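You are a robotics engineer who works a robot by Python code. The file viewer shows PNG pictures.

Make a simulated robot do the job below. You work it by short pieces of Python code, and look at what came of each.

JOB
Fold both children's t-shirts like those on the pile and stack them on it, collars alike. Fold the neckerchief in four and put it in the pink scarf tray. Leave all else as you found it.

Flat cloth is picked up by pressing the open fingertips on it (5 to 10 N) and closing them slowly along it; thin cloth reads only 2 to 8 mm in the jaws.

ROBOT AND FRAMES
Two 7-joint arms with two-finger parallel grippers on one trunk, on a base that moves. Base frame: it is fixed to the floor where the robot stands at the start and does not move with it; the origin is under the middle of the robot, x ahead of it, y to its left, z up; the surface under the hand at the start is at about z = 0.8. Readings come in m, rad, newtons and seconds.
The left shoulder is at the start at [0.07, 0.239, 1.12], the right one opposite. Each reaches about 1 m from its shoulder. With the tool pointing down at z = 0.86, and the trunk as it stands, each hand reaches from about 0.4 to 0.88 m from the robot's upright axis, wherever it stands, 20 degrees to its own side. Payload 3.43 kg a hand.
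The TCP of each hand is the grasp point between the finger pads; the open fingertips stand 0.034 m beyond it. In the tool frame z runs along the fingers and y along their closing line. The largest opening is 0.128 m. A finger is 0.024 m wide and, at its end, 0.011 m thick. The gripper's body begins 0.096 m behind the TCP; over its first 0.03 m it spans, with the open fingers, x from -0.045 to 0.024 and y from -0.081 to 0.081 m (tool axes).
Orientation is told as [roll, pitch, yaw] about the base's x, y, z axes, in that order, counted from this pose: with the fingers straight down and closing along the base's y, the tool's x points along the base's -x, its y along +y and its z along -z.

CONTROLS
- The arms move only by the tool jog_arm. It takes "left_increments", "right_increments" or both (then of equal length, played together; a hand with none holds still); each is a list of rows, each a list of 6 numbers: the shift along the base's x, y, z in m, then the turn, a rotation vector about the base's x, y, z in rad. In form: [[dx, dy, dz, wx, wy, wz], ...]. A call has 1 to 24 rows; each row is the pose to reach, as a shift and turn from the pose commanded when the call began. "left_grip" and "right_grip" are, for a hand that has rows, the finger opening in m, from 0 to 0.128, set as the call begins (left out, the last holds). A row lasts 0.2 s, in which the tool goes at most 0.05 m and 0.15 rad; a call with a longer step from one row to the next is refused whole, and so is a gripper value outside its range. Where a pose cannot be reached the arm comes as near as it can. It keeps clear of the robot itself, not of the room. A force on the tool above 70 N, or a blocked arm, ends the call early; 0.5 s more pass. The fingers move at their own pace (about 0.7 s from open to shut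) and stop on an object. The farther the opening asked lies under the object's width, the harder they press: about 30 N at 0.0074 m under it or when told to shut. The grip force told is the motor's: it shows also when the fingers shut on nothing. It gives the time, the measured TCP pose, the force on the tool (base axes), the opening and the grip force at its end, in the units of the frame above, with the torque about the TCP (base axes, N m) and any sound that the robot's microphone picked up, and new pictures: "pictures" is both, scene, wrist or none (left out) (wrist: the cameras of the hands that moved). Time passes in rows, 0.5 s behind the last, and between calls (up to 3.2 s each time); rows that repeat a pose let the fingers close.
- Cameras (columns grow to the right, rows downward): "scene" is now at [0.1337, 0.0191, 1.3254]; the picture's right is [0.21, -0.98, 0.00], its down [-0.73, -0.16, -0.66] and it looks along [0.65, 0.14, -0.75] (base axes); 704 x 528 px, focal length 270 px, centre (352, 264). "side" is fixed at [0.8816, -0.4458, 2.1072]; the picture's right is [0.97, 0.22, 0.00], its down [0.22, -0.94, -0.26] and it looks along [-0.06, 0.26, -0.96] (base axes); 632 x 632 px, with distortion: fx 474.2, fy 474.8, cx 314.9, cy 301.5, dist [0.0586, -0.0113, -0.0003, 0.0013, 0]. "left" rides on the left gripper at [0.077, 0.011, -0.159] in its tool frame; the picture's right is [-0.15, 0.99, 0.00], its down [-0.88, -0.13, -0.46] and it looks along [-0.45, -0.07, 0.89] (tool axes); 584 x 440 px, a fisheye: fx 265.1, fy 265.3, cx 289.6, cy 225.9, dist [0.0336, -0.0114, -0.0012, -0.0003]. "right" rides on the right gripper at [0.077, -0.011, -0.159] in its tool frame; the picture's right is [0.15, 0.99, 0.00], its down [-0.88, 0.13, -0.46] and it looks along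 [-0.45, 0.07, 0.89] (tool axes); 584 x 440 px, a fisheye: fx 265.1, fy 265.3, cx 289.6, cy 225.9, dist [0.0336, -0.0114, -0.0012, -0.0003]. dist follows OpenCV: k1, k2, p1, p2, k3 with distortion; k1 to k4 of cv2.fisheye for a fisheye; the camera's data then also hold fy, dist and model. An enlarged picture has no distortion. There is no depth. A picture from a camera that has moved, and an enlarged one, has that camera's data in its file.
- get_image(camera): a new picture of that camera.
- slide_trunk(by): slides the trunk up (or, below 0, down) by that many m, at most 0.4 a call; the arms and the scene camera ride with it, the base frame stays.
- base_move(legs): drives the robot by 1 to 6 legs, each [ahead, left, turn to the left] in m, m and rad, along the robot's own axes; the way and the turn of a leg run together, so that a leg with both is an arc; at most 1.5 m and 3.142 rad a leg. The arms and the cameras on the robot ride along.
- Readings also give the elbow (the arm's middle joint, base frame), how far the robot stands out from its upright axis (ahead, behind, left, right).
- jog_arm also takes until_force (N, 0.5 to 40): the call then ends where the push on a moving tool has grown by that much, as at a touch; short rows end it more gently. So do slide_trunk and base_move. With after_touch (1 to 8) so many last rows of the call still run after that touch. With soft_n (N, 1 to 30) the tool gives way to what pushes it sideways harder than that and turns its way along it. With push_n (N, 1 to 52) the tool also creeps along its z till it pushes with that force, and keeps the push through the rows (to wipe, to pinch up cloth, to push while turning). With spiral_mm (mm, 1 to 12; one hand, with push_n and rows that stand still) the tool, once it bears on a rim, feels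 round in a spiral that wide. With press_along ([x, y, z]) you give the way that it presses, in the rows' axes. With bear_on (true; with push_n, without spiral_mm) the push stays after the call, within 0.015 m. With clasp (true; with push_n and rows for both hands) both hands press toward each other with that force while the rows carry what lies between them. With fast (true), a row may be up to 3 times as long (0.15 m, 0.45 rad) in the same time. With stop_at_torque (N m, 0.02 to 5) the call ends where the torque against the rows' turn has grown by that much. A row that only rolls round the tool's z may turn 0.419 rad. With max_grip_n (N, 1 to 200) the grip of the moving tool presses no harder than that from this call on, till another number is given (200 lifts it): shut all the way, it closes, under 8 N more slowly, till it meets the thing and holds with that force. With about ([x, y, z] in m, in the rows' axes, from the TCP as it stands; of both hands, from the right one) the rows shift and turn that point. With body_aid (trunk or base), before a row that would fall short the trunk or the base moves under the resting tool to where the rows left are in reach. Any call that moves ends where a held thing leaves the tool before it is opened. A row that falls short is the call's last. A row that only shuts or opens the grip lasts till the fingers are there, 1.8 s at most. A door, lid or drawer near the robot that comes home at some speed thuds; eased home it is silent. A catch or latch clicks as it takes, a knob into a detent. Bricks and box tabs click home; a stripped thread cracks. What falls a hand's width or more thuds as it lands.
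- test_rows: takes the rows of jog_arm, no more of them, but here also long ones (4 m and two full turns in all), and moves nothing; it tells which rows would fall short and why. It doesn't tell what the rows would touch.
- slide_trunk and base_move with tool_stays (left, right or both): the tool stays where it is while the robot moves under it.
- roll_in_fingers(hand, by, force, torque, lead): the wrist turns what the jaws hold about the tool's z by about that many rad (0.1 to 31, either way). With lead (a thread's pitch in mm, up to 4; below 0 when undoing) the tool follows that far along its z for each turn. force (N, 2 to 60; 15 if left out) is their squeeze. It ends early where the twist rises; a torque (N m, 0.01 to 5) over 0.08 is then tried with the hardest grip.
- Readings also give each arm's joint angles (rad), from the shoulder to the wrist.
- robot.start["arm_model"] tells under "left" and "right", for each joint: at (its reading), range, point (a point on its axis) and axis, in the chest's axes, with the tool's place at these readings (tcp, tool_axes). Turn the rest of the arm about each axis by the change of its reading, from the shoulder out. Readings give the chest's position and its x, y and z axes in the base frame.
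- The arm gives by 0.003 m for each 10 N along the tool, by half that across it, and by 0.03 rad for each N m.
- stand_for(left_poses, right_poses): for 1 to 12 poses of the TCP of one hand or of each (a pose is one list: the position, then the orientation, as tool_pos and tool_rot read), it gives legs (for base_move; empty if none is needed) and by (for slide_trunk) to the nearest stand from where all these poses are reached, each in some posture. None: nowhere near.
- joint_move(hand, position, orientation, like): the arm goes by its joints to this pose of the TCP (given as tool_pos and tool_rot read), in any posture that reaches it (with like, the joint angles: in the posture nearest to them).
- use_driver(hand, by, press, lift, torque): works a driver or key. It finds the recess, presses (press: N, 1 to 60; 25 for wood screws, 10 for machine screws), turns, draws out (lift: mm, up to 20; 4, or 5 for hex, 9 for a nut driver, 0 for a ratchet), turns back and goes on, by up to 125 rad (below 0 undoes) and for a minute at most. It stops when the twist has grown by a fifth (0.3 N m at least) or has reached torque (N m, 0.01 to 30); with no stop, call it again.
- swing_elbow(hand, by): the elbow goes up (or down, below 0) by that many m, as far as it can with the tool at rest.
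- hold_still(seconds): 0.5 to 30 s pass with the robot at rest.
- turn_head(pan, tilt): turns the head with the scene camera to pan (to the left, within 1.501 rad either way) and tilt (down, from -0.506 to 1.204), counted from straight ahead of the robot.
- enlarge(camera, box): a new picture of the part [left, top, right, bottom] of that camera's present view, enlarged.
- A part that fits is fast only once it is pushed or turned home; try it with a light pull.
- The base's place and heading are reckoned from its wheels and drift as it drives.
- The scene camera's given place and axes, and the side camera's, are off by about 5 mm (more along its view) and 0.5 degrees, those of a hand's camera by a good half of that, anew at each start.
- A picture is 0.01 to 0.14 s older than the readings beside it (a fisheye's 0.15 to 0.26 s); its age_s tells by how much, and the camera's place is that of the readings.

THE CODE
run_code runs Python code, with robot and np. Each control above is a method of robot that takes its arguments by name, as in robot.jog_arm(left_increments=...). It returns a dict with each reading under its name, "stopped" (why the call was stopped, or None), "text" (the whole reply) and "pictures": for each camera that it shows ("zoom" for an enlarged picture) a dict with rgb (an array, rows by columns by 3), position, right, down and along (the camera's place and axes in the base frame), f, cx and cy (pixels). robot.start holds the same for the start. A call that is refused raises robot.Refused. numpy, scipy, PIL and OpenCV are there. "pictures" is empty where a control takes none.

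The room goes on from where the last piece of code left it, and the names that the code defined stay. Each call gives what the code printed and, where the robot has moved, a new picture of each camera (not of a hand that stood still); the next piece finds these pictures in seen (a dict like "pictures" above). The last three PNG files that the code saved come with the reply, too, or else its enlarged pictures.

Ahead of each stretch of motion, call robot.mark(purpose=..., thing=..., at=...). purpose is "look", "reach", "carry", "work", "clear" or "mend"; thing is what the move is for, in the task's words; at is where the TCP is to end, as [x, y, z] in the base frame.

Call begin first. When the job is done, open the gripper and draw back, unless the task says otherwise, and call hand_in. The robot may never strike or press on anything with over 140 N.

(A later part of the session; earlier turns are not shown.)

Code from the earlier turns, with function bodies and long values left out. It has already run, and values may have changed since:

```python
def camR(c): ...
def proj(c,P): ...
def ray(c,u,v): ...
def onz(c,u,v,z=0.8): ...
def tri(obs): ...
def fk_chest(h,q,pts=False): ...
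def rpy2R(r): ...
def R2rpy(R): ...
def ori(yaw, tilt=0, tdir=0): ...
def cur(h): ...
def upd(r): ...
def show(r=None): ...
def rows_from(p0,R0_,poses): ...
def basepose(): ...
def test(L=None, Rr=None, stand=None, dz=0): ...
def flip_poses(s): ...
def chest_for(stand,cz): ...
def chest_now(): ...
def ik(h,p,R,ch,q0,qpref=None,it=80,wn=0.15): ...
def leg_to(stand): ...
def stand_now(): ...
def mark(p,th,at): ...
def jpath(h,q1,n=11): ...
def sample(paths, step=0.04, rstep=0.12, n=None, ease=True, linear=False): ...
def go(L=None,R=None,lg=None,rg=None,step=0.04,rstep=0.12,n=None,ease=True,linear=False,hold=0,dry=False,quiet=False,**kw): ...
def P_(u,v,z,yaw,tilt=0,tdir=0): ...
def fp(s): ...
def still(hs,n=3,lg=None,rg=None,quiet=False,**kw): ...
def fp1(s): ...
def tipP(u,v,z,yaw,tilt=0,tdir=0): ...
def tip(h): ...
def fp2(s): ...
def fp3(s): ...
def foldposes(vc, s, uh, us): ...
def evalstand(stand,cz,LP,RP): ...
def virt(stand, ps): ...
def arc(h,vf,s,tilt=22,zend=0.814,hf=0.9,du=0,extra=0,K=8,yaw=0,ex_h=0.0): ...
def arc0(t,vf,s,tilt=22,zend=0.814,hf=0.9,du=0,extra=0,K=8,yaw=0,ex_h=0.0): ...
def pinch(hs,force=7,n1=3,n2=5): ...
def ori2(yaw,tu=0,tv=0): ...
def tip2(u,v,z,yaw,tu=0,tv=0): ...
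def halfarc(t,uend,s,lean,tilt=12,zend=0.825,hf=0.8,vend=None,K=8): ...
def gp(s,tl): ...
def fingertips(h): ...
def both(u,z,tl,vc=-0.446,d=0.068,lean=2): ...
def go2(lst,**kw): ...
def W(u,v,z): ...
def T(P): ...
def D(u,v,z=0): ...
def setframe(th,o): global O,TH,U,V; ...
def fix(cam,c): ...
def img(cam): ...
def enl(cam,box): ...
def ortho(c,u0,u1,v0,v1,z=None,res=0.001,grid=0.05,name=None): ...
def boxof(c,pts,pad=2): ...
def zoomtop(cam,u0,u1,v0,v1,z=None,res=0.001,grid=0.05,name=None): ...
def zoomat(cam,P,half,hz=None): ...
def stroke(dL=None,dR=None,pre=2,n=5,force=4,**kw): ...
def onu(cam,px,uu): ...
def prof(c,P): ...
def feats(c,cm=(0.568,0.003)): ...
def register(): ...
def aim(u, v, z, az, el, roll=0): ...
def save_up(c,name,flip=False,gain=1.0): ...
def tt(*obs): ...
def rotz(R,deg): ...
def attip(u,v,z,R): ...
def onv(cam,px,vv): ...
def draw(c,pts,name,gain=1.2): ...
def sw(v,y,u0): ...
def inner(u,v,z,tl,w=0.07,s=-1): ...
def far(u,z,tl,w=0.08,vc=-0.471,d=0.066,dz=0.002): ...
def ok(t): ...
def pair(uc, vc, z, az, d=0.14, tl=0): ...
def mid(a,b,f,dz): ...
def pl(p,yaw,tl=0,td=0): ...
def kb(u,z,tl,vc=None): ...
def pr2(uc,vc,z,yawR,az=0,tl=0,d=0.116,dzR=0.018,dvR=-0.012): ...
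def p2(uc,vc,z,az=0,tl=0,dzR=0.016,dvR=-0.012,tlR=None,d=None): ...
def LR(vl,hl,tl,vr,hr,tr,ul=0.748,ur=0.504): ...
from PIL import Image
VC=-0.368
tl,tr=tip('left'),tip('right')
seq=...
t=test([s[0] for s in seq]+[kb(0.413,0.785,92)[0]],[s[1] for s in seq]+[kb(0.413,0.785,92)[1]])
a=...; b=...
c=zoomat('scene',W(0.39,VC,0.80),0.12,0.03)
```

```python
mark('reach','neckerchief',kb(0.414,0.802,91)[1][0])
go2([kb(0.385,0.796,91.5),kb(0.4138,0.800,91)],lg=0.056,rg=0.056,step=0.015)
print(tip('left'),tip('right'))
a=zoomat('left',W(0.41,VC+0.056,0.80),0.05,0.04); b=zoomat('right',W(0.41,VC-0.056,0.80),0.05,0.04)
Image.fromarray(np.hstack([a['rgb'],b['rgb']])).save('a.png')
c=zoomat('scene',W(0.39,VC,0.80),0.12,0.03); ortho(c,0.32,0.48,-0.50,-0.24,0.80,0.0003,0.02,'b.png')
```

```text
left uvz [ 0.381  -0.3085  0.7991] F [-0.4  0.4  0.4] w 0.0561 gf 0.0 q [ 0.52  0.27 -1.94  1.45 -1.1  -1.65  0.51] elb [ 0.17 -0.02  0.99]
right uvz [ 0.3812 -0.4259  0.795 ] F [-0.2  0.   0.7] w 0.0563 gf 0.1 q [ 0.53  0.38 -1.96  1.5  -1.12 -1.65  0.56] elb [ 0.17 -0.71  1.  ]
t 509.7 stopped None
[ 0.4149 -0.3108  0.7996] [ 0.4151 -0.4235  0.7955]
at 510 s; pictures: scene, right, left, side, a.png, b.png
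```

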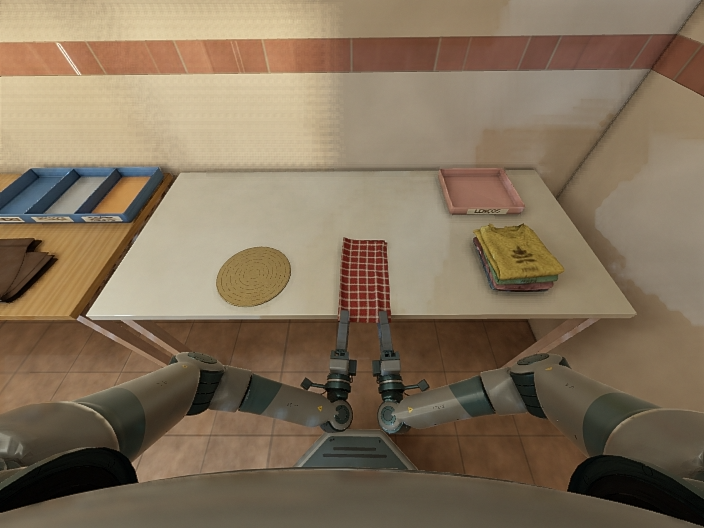

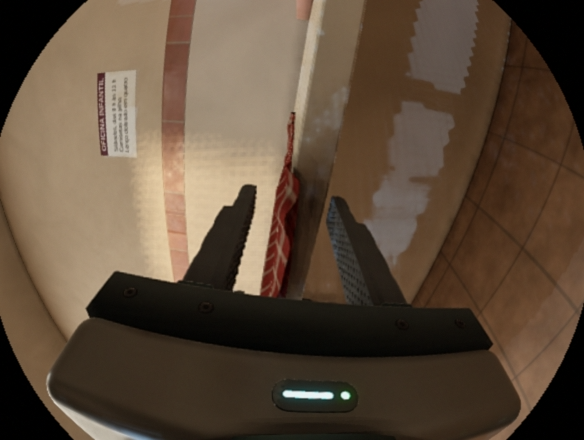

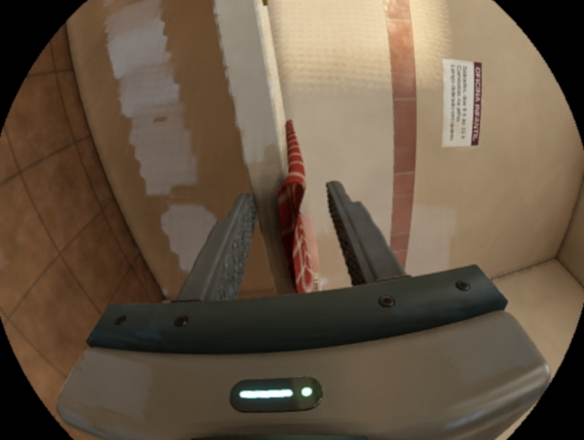

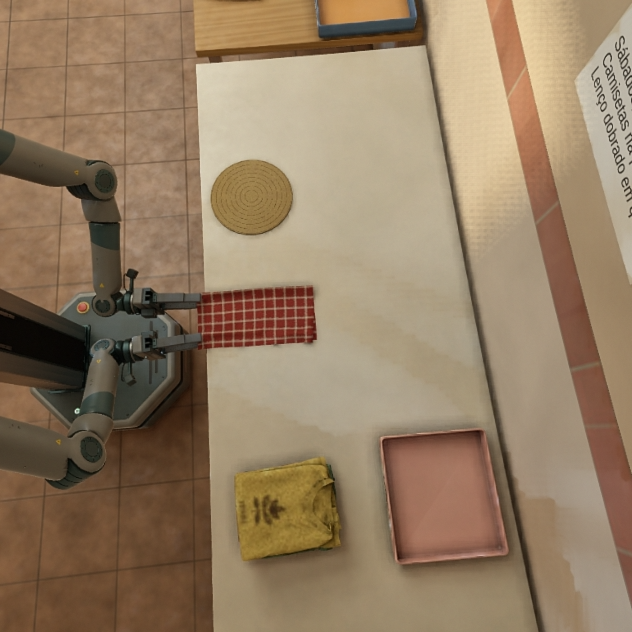

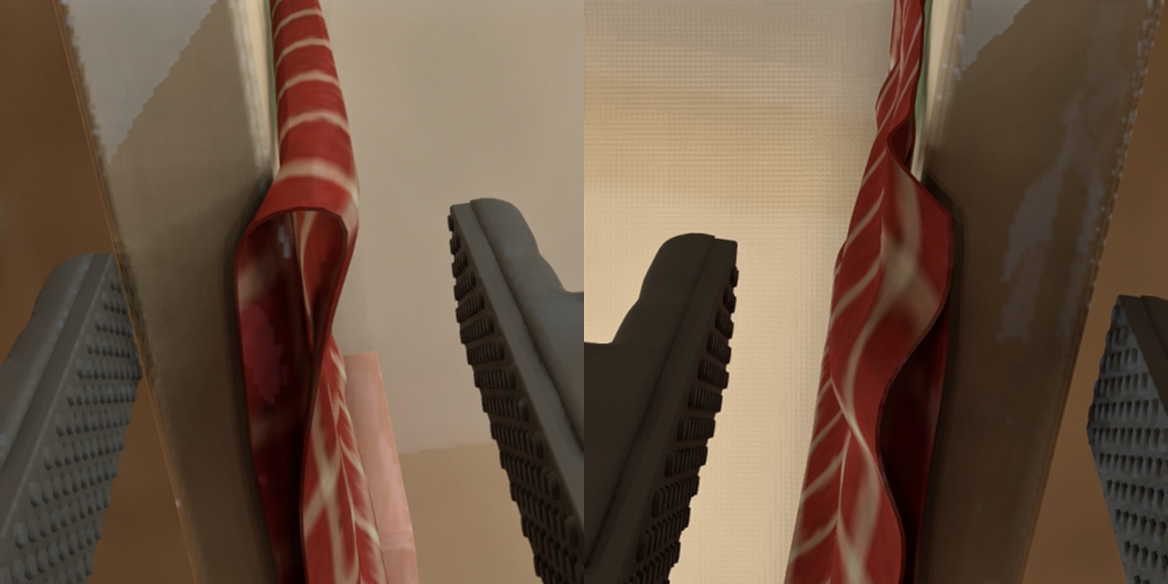

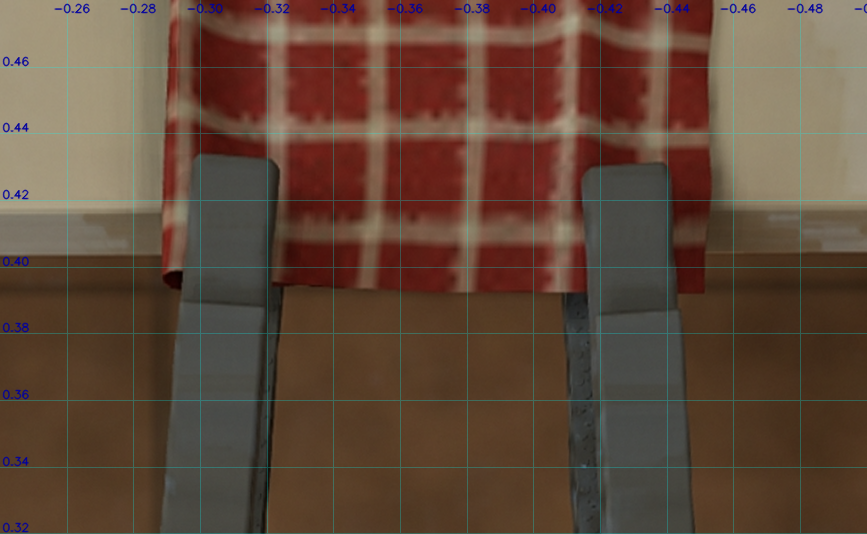

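```python
mark('reach','neckerchief',kb(0.4125,0.804,91)[1][0])
go([kb(0.4122,0.803,91)[0]],[kb(0.4120,0.806,91)[1]],lg=0.0,rg=0.0,n=1,hold=5,max_grip_n=25)
print(tip('left'),tip('right'))
a=zoomat('left',W(0.41,VC+0.056,0.80),0.05,0.04); b=zoomat('right',W(0.41,VC-0.056,0.80),0.05,0.04)
Image.fromarray(np.hstack([a['rgb'],b['rgb']])).save('a.png')
c=zoomat('scene',W(0.39,VC,0.80),0.12,0.03); ortho(c,0.32,0.48,-0.50,-0.24,0.805,0.0003,0.02,'b.png')
zoomtop('side',0.30,0.80,-0.56,-0.18,0.802,0.0006,name='c.png')
```

```text
left uvz [ 0.3779 -0.3096  0.8029] F [0.2 0.4 0.8] w 0.0028 gf 30.4 q [ 0.52  0.28 -1.94  1.47 -1.11 -1.65  0.5 ] elb [ 0.17 -0.01  0.99]
right uvz [ 0.3773 -0.4259  0.8059] F [ 0.6  1.2 -1. ] w 0.0024 gf 30.7 q [ 0.54  0.39 -1.96  1.55 -1.12 -1.66  0.55] elb [ 0.17 -0.71  1.01]
t 511.4 stopped None
[ 0.4118 -0.3121  0.8036] [ 0.4112 -0.4236  0.8066]
at 511 s; pictures: scene, right, left, side, a.png, b.png, c.png
```

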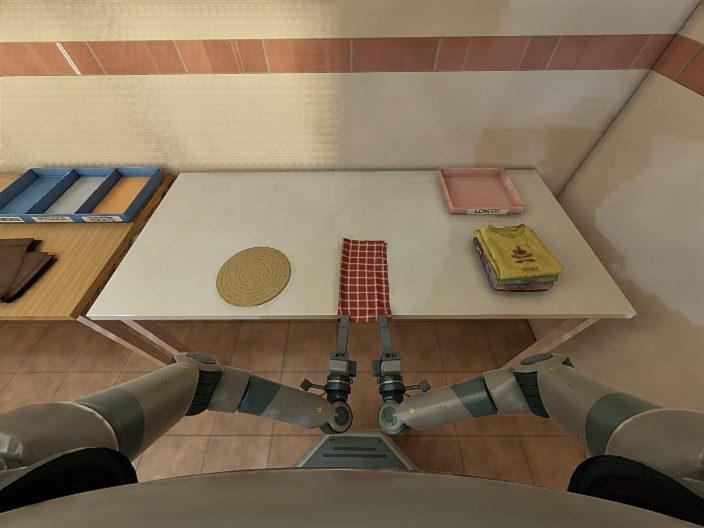

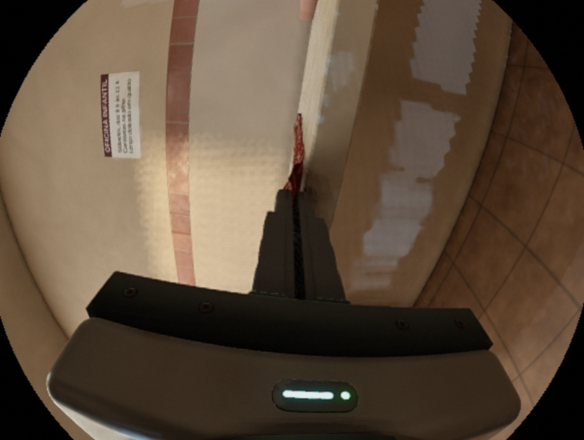

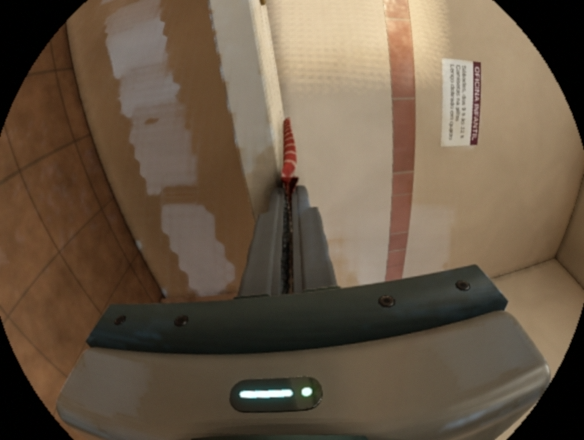

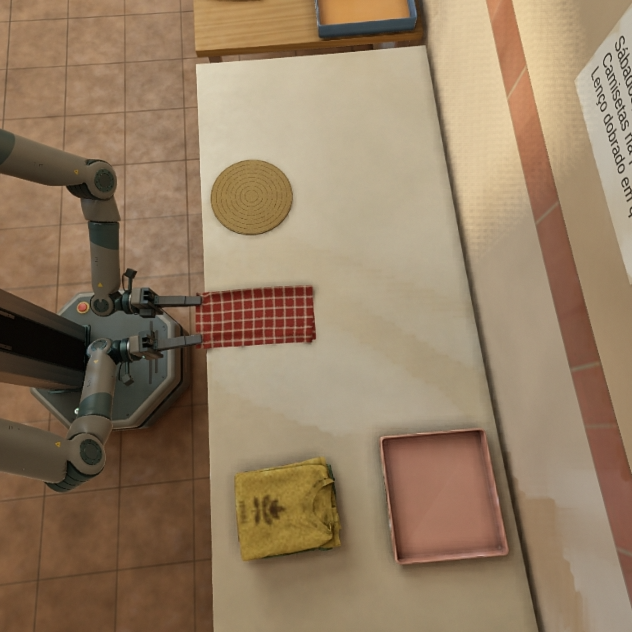

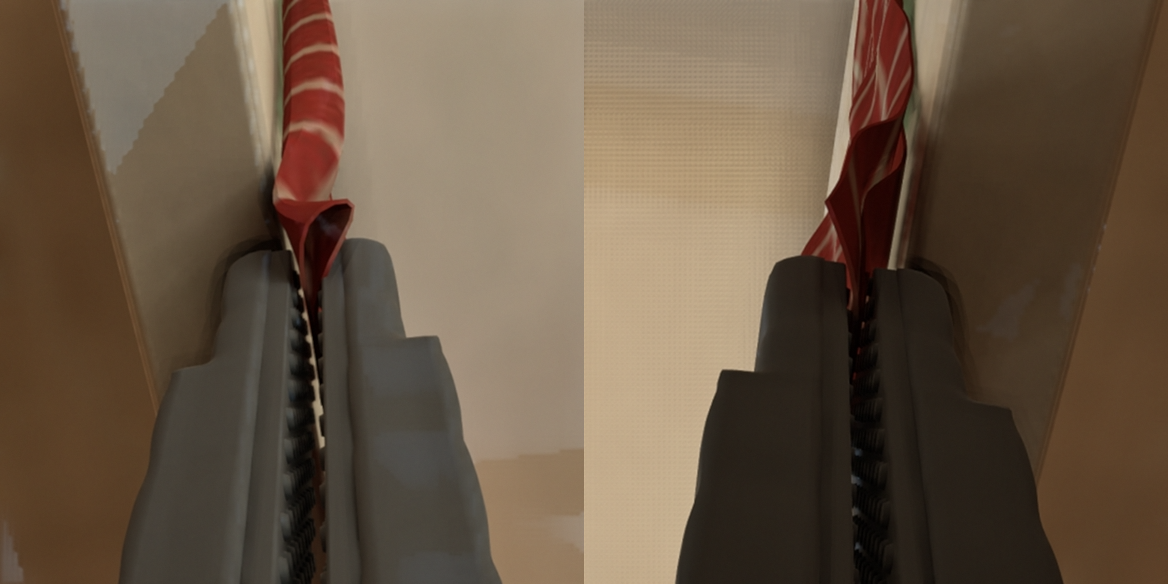

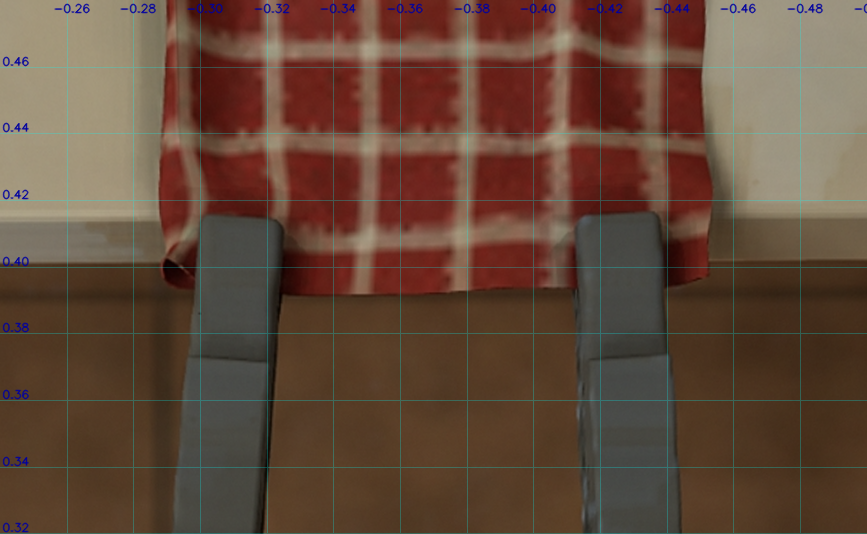

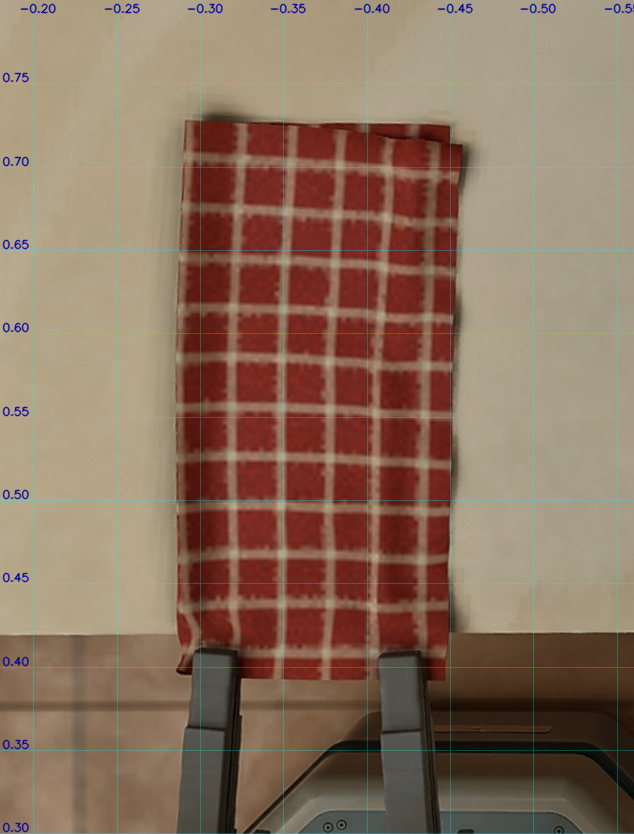

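```python
p1=[kb(0.385,0.822,82),kb(0.35,0.865,62),kb(0.32,0.92,38)]
p2=[kb(0.36,0.945,22),kb(0.41,0.945,8),kb(0.47,0.905,-8)]
for tl_ in (-15,-20,-25,-30,-35):
    s=p1+p2+[kb(0.515,0.85,tl_+3),kb(0.54,0.815,tl_),kb(0.56,0.82,tl_+3)]
    print(tl_,test([x[0] for x in s],[x[1] for x in s]))
```

```text
-15 every row is in reach
-20 every row is in reach
-25 every row is in reach
-30 left hand would fall short: row 8, 9 (row 8: the arm is stretched; short by 0.019 m and 0.017 rad; the last pose is in reach with the trunk moved by -0.1 m; with body_aid the robot looks for a place from which the rows are in reach)
right hand would fall short: row 8, 9 (row 8: the arm is stretched; short by 0.009 m and 0.017 rad; the last pose is in reach with the trunk moved by -0.05 m; with body_aid the robot looks for a place from which the rows are in reach)
-35 left hand would fall short: row 8, 9 (row 8: the arm is stretched; short by 0.04 m and 0.052 rad; the last pose is in reach with the trunk moved by -0.2 m; with body_aid the robot looks for a place from which the rows are in reach)
right hand would fall short: row 8, 9 (row 8: the arm is stretched; short by 0.029 m and 0.035 rad; the last pose is in reach with the trunk moved by -0.15 m; with body_aid the robot looks for a place from which the rows are in reach)
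at 511 s; pictures: scene, side
```

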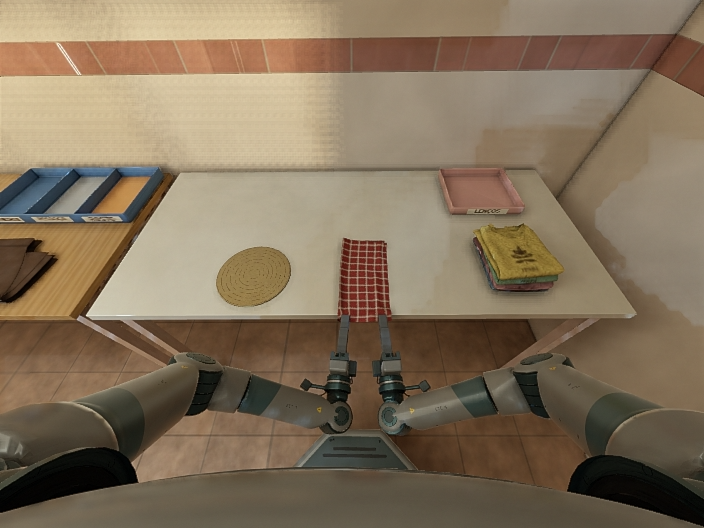

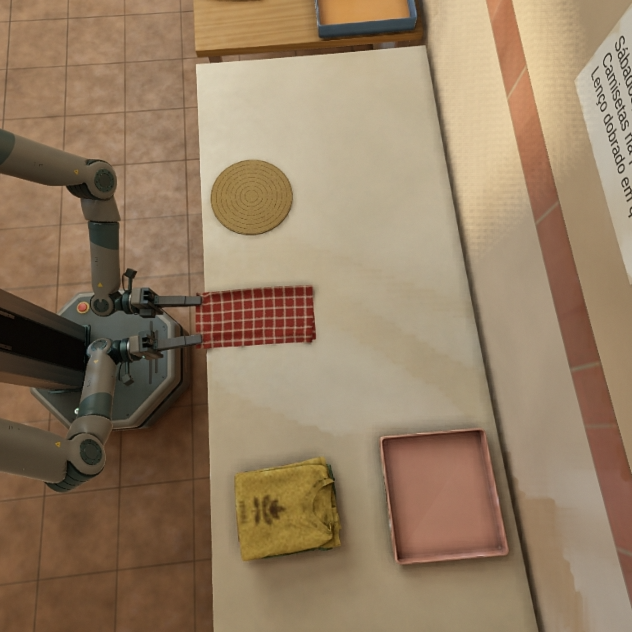

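```python
mark('work','neckerchief',kb(0.325,0.92,38)[1][0])
go2([kb(0.388,0.822,82),kb(0.352,0.865,62),kb(0.325,0.92,38)],step=0.02,rstep=0.10)
print(tip('left'),tip('right'))
zoomtop('side',0.28,0.70,-0.56,-0.18,0.802,0.0006,name='a.png')
a=zoomat('left',W(0.43,VC,0.84),0.16,0.08); b=zoomat('right',W(0.43,VC,0.84),0.16,0.08)
Image.fromarray(np.hstack([a['rgb'],b['rgb']])).save('b.png')
```

```text
left uvz [ 0.3039 -0.3106  0.9478] F [ 0.3 -0.4 -1.1] w 0.0022 gf 29.9 q [ 0.63  0.37 -1.51  2.4  -0.01 -1.96 -0.06] elb [0.21 0.02 1.03]
right uvz [ 0.3058 -0.428   0.9491] F [-0.7  1.7 -0.1] w 0.0024 gf 29.8 q [ 0.72  0.53 -1.6   2.49  0.03 -1.87  0.04] elb [ 0.22 -0.77  1.07]
t 514.1 stopped None
[ 0.3246 -0.3132  0.921 ] [ 0.3267 -0.4254  0.9224]
at 514 s; pictures: scene, right, left, side, a.png, b.png
```

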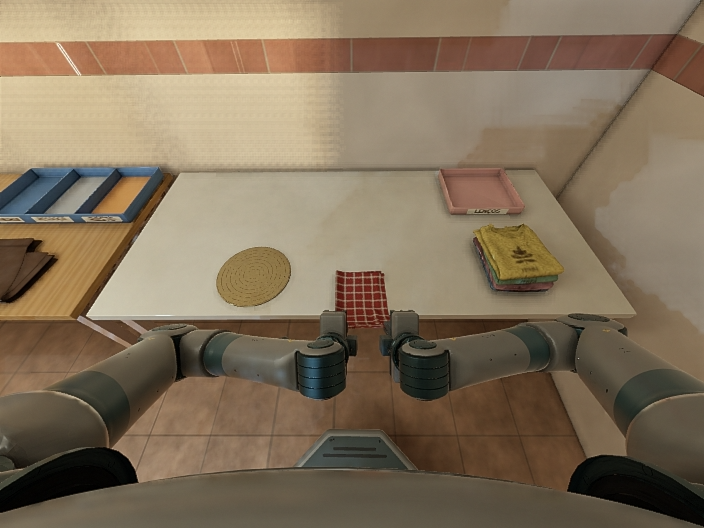

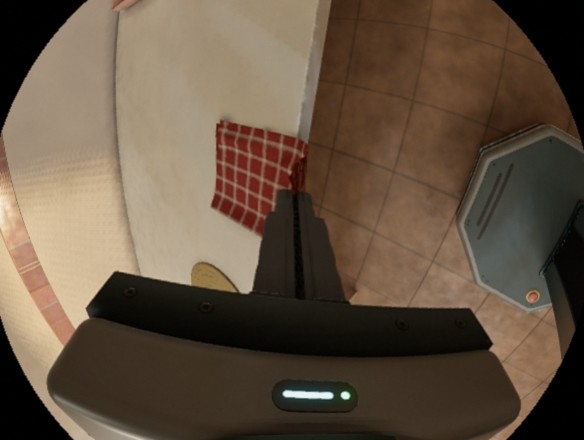

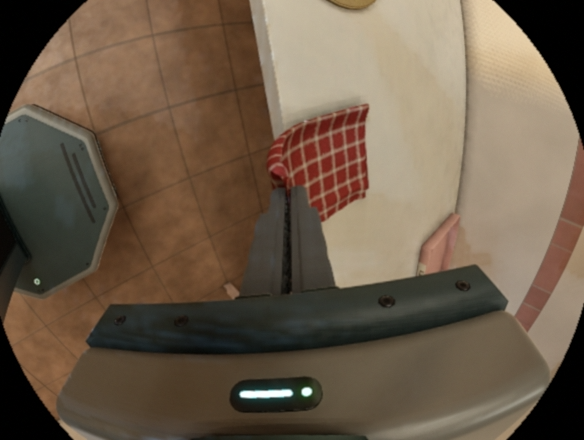

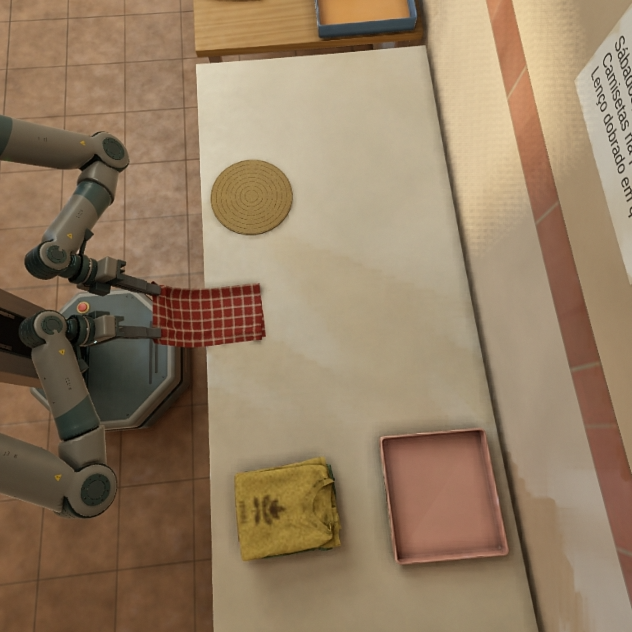

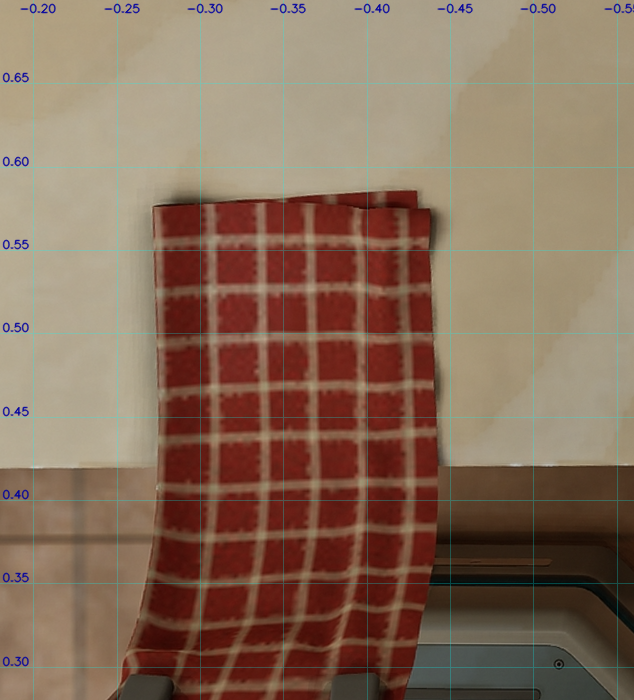

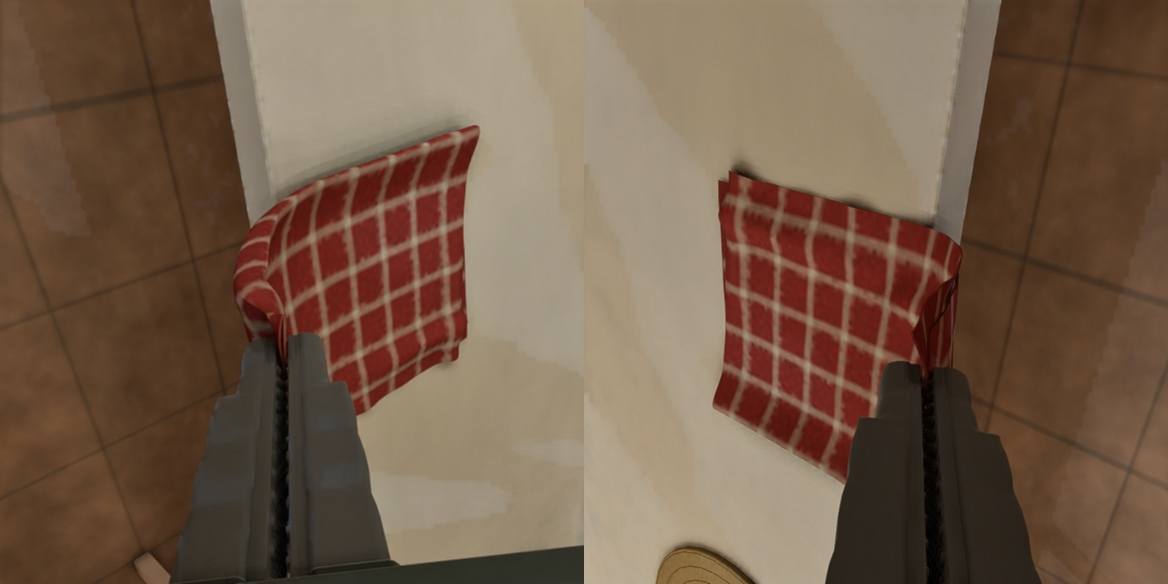

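```python
VC=-0.357
s=[kb(0.310,0.927,33,-0.366),kb(0.355,0.945,22,-0.362),kb(0.41,0.942,7,-0.359),kb(0.46,0.915,-7),kb(0.497,0.875,-17)]
t=test([x[0] for x in s],[x[1] for x in s]); print(t)
if ok(t):
    mark('work','neckerchief',s[-1][1][0])
    go2(s,step=0.018,rstep=0.10)
    print(tip('left'),tip('right'))
    a=zoomat('left',W(0.48,VC+0.06,0.82),0.11,0.05); b=zoomat('right',W(0.48,VC-0.06,0.82),0.11,0.05)
    Image.fromarray(np.hstack([a['rgb'],b['rgb']])).save('a.png')
    ortho(a,0.36,0.62,-0.40,-0.22,0.803,0.0004,0.02,'b.png'); ortho(b,0.36,0.62,-0.50,-0.32,0.803,0.0004,0.02,'c.png')
```

```text
every row is in reach
left uvz [ 0.5051 -0.297   0.906 ] F [ 0.3 -0.8  0.1] w 0.0022 gf 30.2 q [ 1.04  0.24 -1.25  1.24  1.3  -1.68 -0.63] elb [ 0.34 -0.03  1.15]
right uvz [ 0.5038 -0.4147  0.9049] F [-0.8  1.2 -0.6] w 0.0024 gf 30.2 q [ 0.99  0.29 -1.16  1.29  1.25 -1.73 -0.66] elb [ 0.33 -0.67  1.14]
t 517.9 stopped None
[ 0.4953 -0.2993  0.8735] [ 0.494  -0.4122  0.8724]
at 518 s; pictures: scene, right, left, side, a.png, b.png, c.png
```

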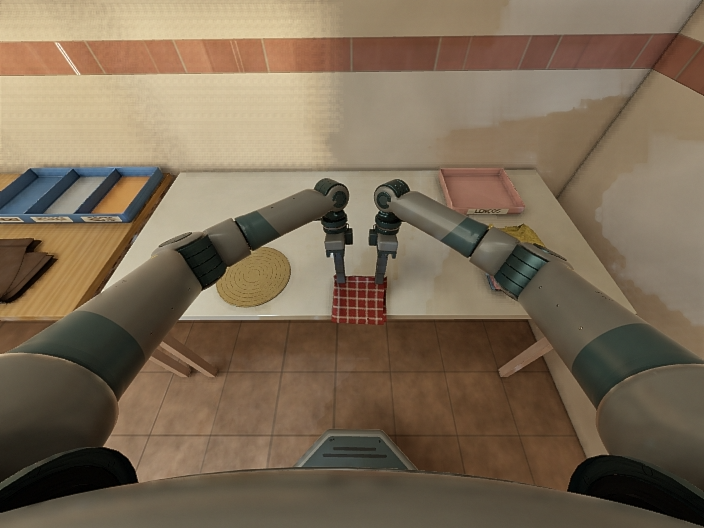

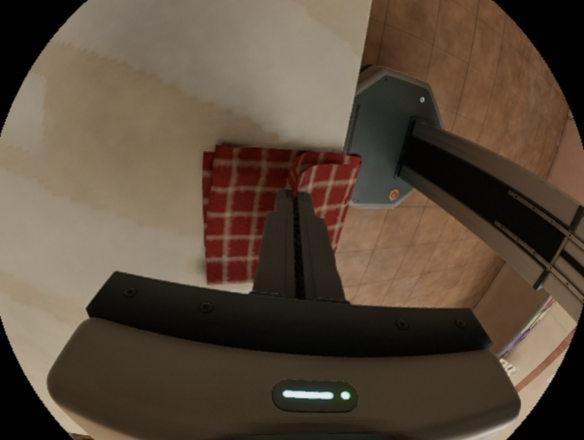

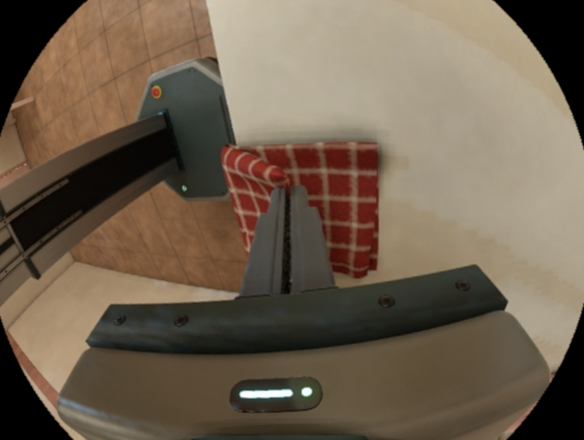

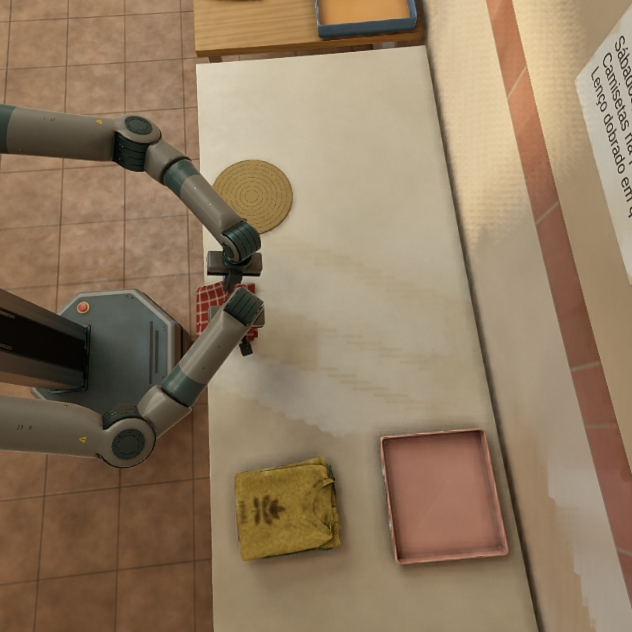

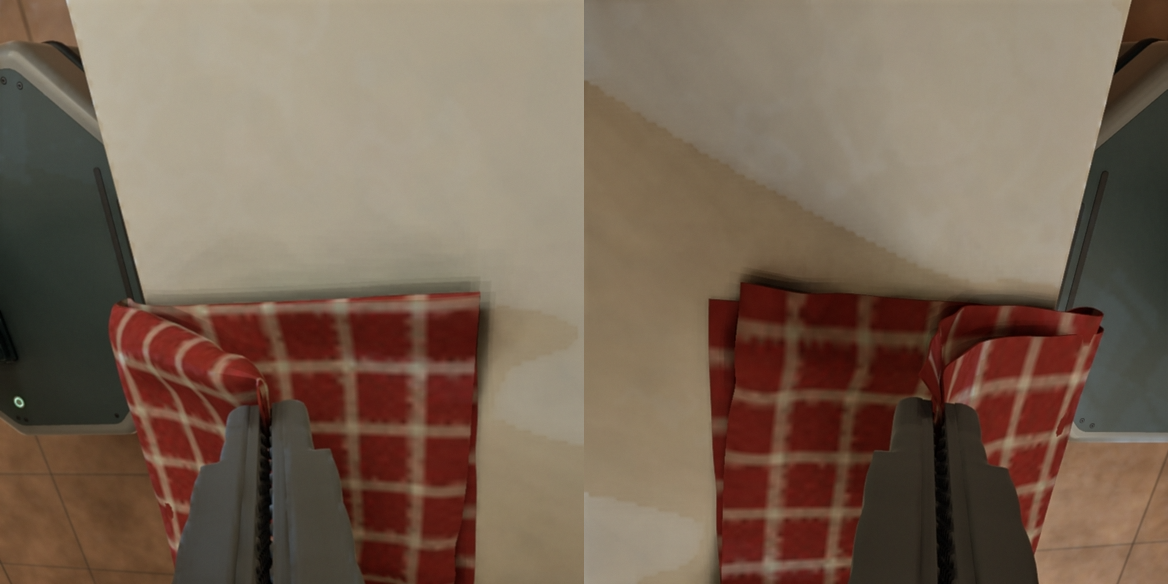

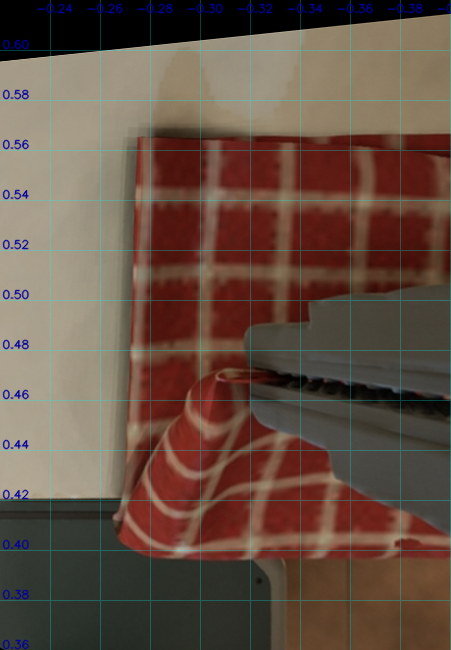

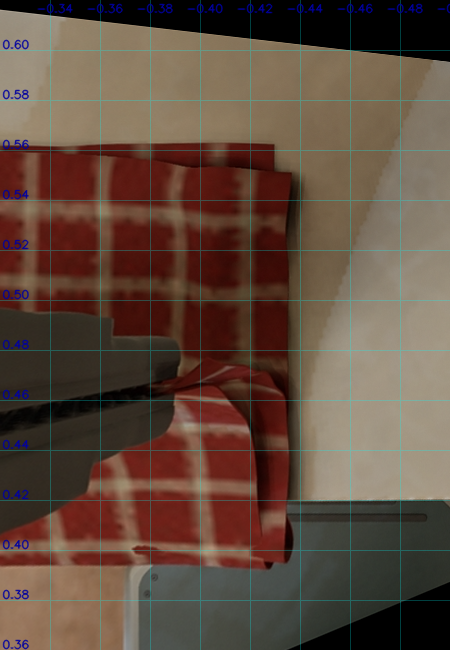

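```python
VC=-0.3545
s=[kb(0.525,0.842,-23),kb(0.543,0.817,-25)]
s2=[kb(0.548,0.820,-22),kb(0.565,0.823,-15),kb(0.585,0.83,-8),kb(0.59,0.86,-3)]
t=test([x[0] for x in s+s2],[x[1] for x in s+s2]); print(t)
if ok(t):
    mark('work','neckerchief',s[-1][1][0])
    go2(s,step=0.014,rstep=0.10)
    print(tip('left'),tip('right'))
    a=zoomat('left',W(0.49,VC+0.06,0.81),0.10,0.02); b=zoomat('right',W(0.49,VC-0.06,0.81),0.10,0.02)
    Image.fromarray(np.hstack([a['rgb'],b['rgb']])).save('a.png')
    ortho(a,0.36,0.62,-0.40,-0.22,0.806,0.0004,0.02,'b.png'); ortho(b,0.36,0.62,-0.50,-0.32,0.806,0.0004,0.02,'c.png')
```

```text
every row is in reach
left uvz [ 0.562  -0.2965  0.8464] F [ 0.  -0.5 -0.1] w 0.0022 gf 30.4 q [ 1.12 -0.12 -1.25  0.29  1.32 -1.62 -1.17] elb [ 0.36 -0.18  1.18]
right uvz [ 0.5616 -0.4125  0.8482] F [0.5 0.4 0.3] w 0.0024 gf 30.1 q [ 1.08 -0.   -1.18  0.49  1.26 -1.67 -1.1 ] elb [ 0.36 -0.55  1.17]
t 519.9 stopped None
[ 0.5477 -0.2988  0.8156] [ 0.5472 -0.4102  0.8175]
at 520 s; pictures: scene, right, left, side, a.png, b.png, c.png
```

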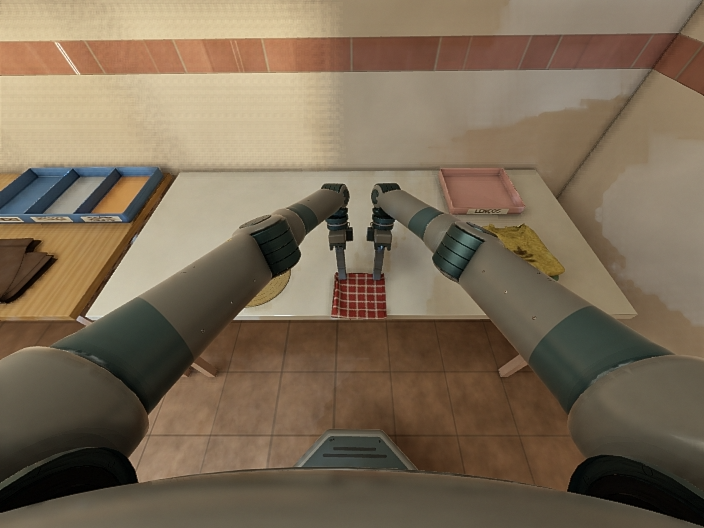

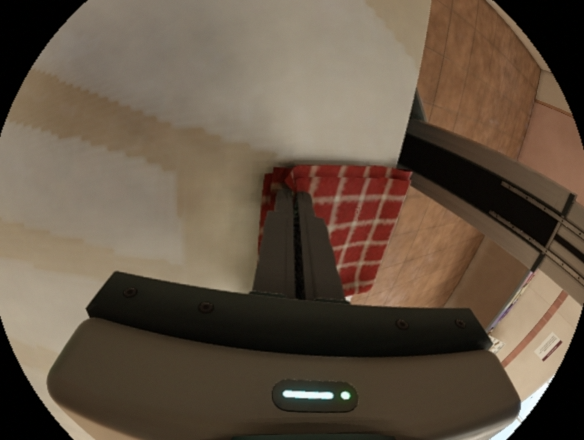

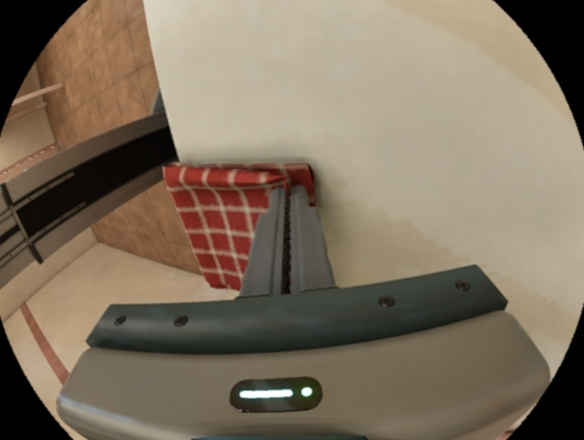

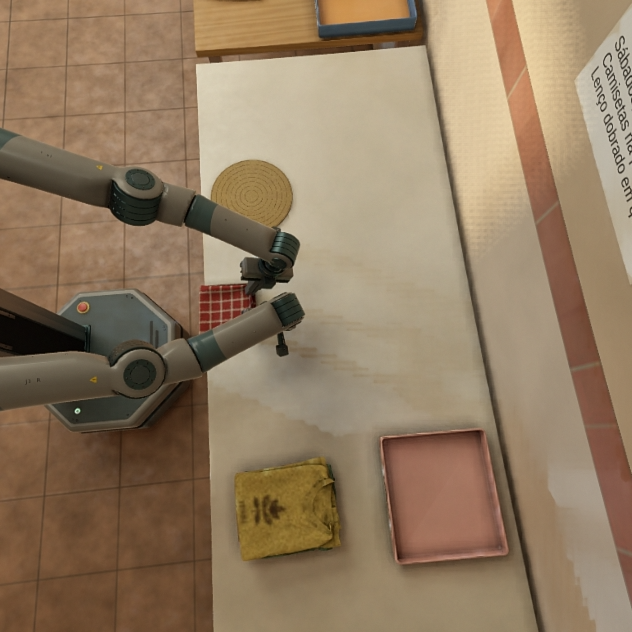

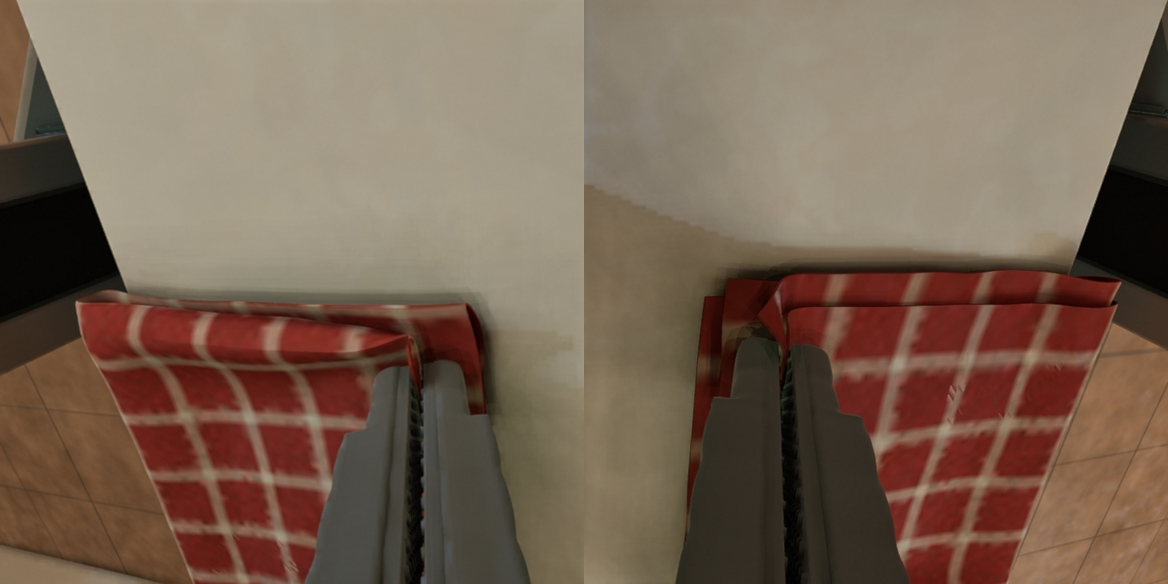

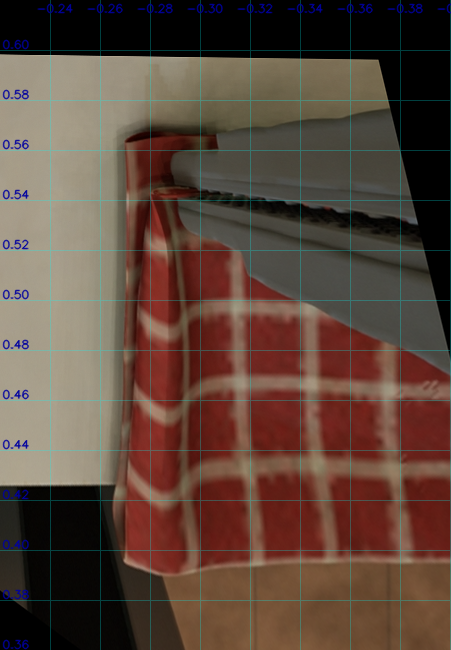

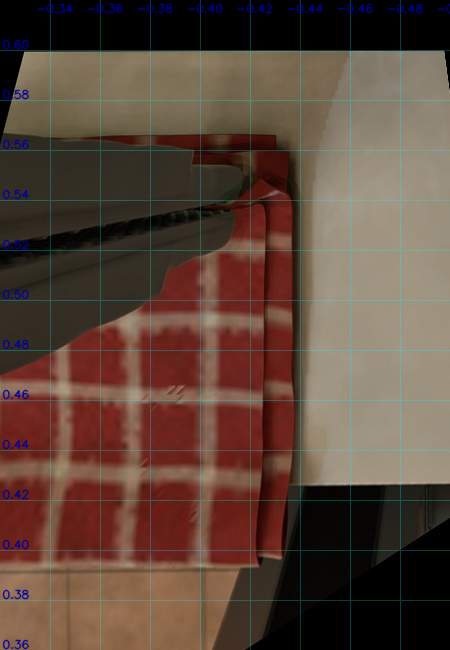

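```python
s2=[kb(0.551,0.820,-22),kb(0.567,0.8225,-15),kb(0.586,0.828,-8),kb(0.592,0.86,-2)]
mark('clear','neckerchief',s2[-1][1][0])
go2(s2,lg=0.03,rg=0.03,step=0.009,rstep=0.06)
print(tip('left'),tip('right'))
a=zoomat('left',W(0.49,VC+0.03,0.81),0.11,0.02); b=zoomat('right',W(0.49,VC-0.03,0.81),0.11,0.02)
Image.fromarray(np.hstack([a['rgb'],b['rgb']])).save('a.png')
c=zoomat('scene',W(0.48,VC,0.81),0.12,0.02); save_up(c,'b.png'); ortho(c,0.36,0.62,-0.48,-0.22,0.81,0.0004,0.02,'c.png')
```

```text
left uvz [ 0.5912 -0.2952  0.8948] F [ 0.   0.9 -1.2] w 0.0305 gf 0.0 q [ 1.1   0.2  -1.31  1.11  1.15 -1.48 -0.71] elb [ 0.36 -0.05  1.17]
right uvz [ 0.5912 -0.4147  0.8943] F [-0.6 -0.3  0.3] w 0.0299 gf 0.1 q [ 1.05  0.25 -1.22  1.15  1.1  -1.52 -0.76] elb [ 0.34 -0.66  1.16]
t 523.1 stopped None
[ 0.5899 -0.2973  0.8609] [ 0.5899 -0.4125  0.8604]
at 523 s; pictures: scene, right, left, side, a.png, b.png, c.png
```

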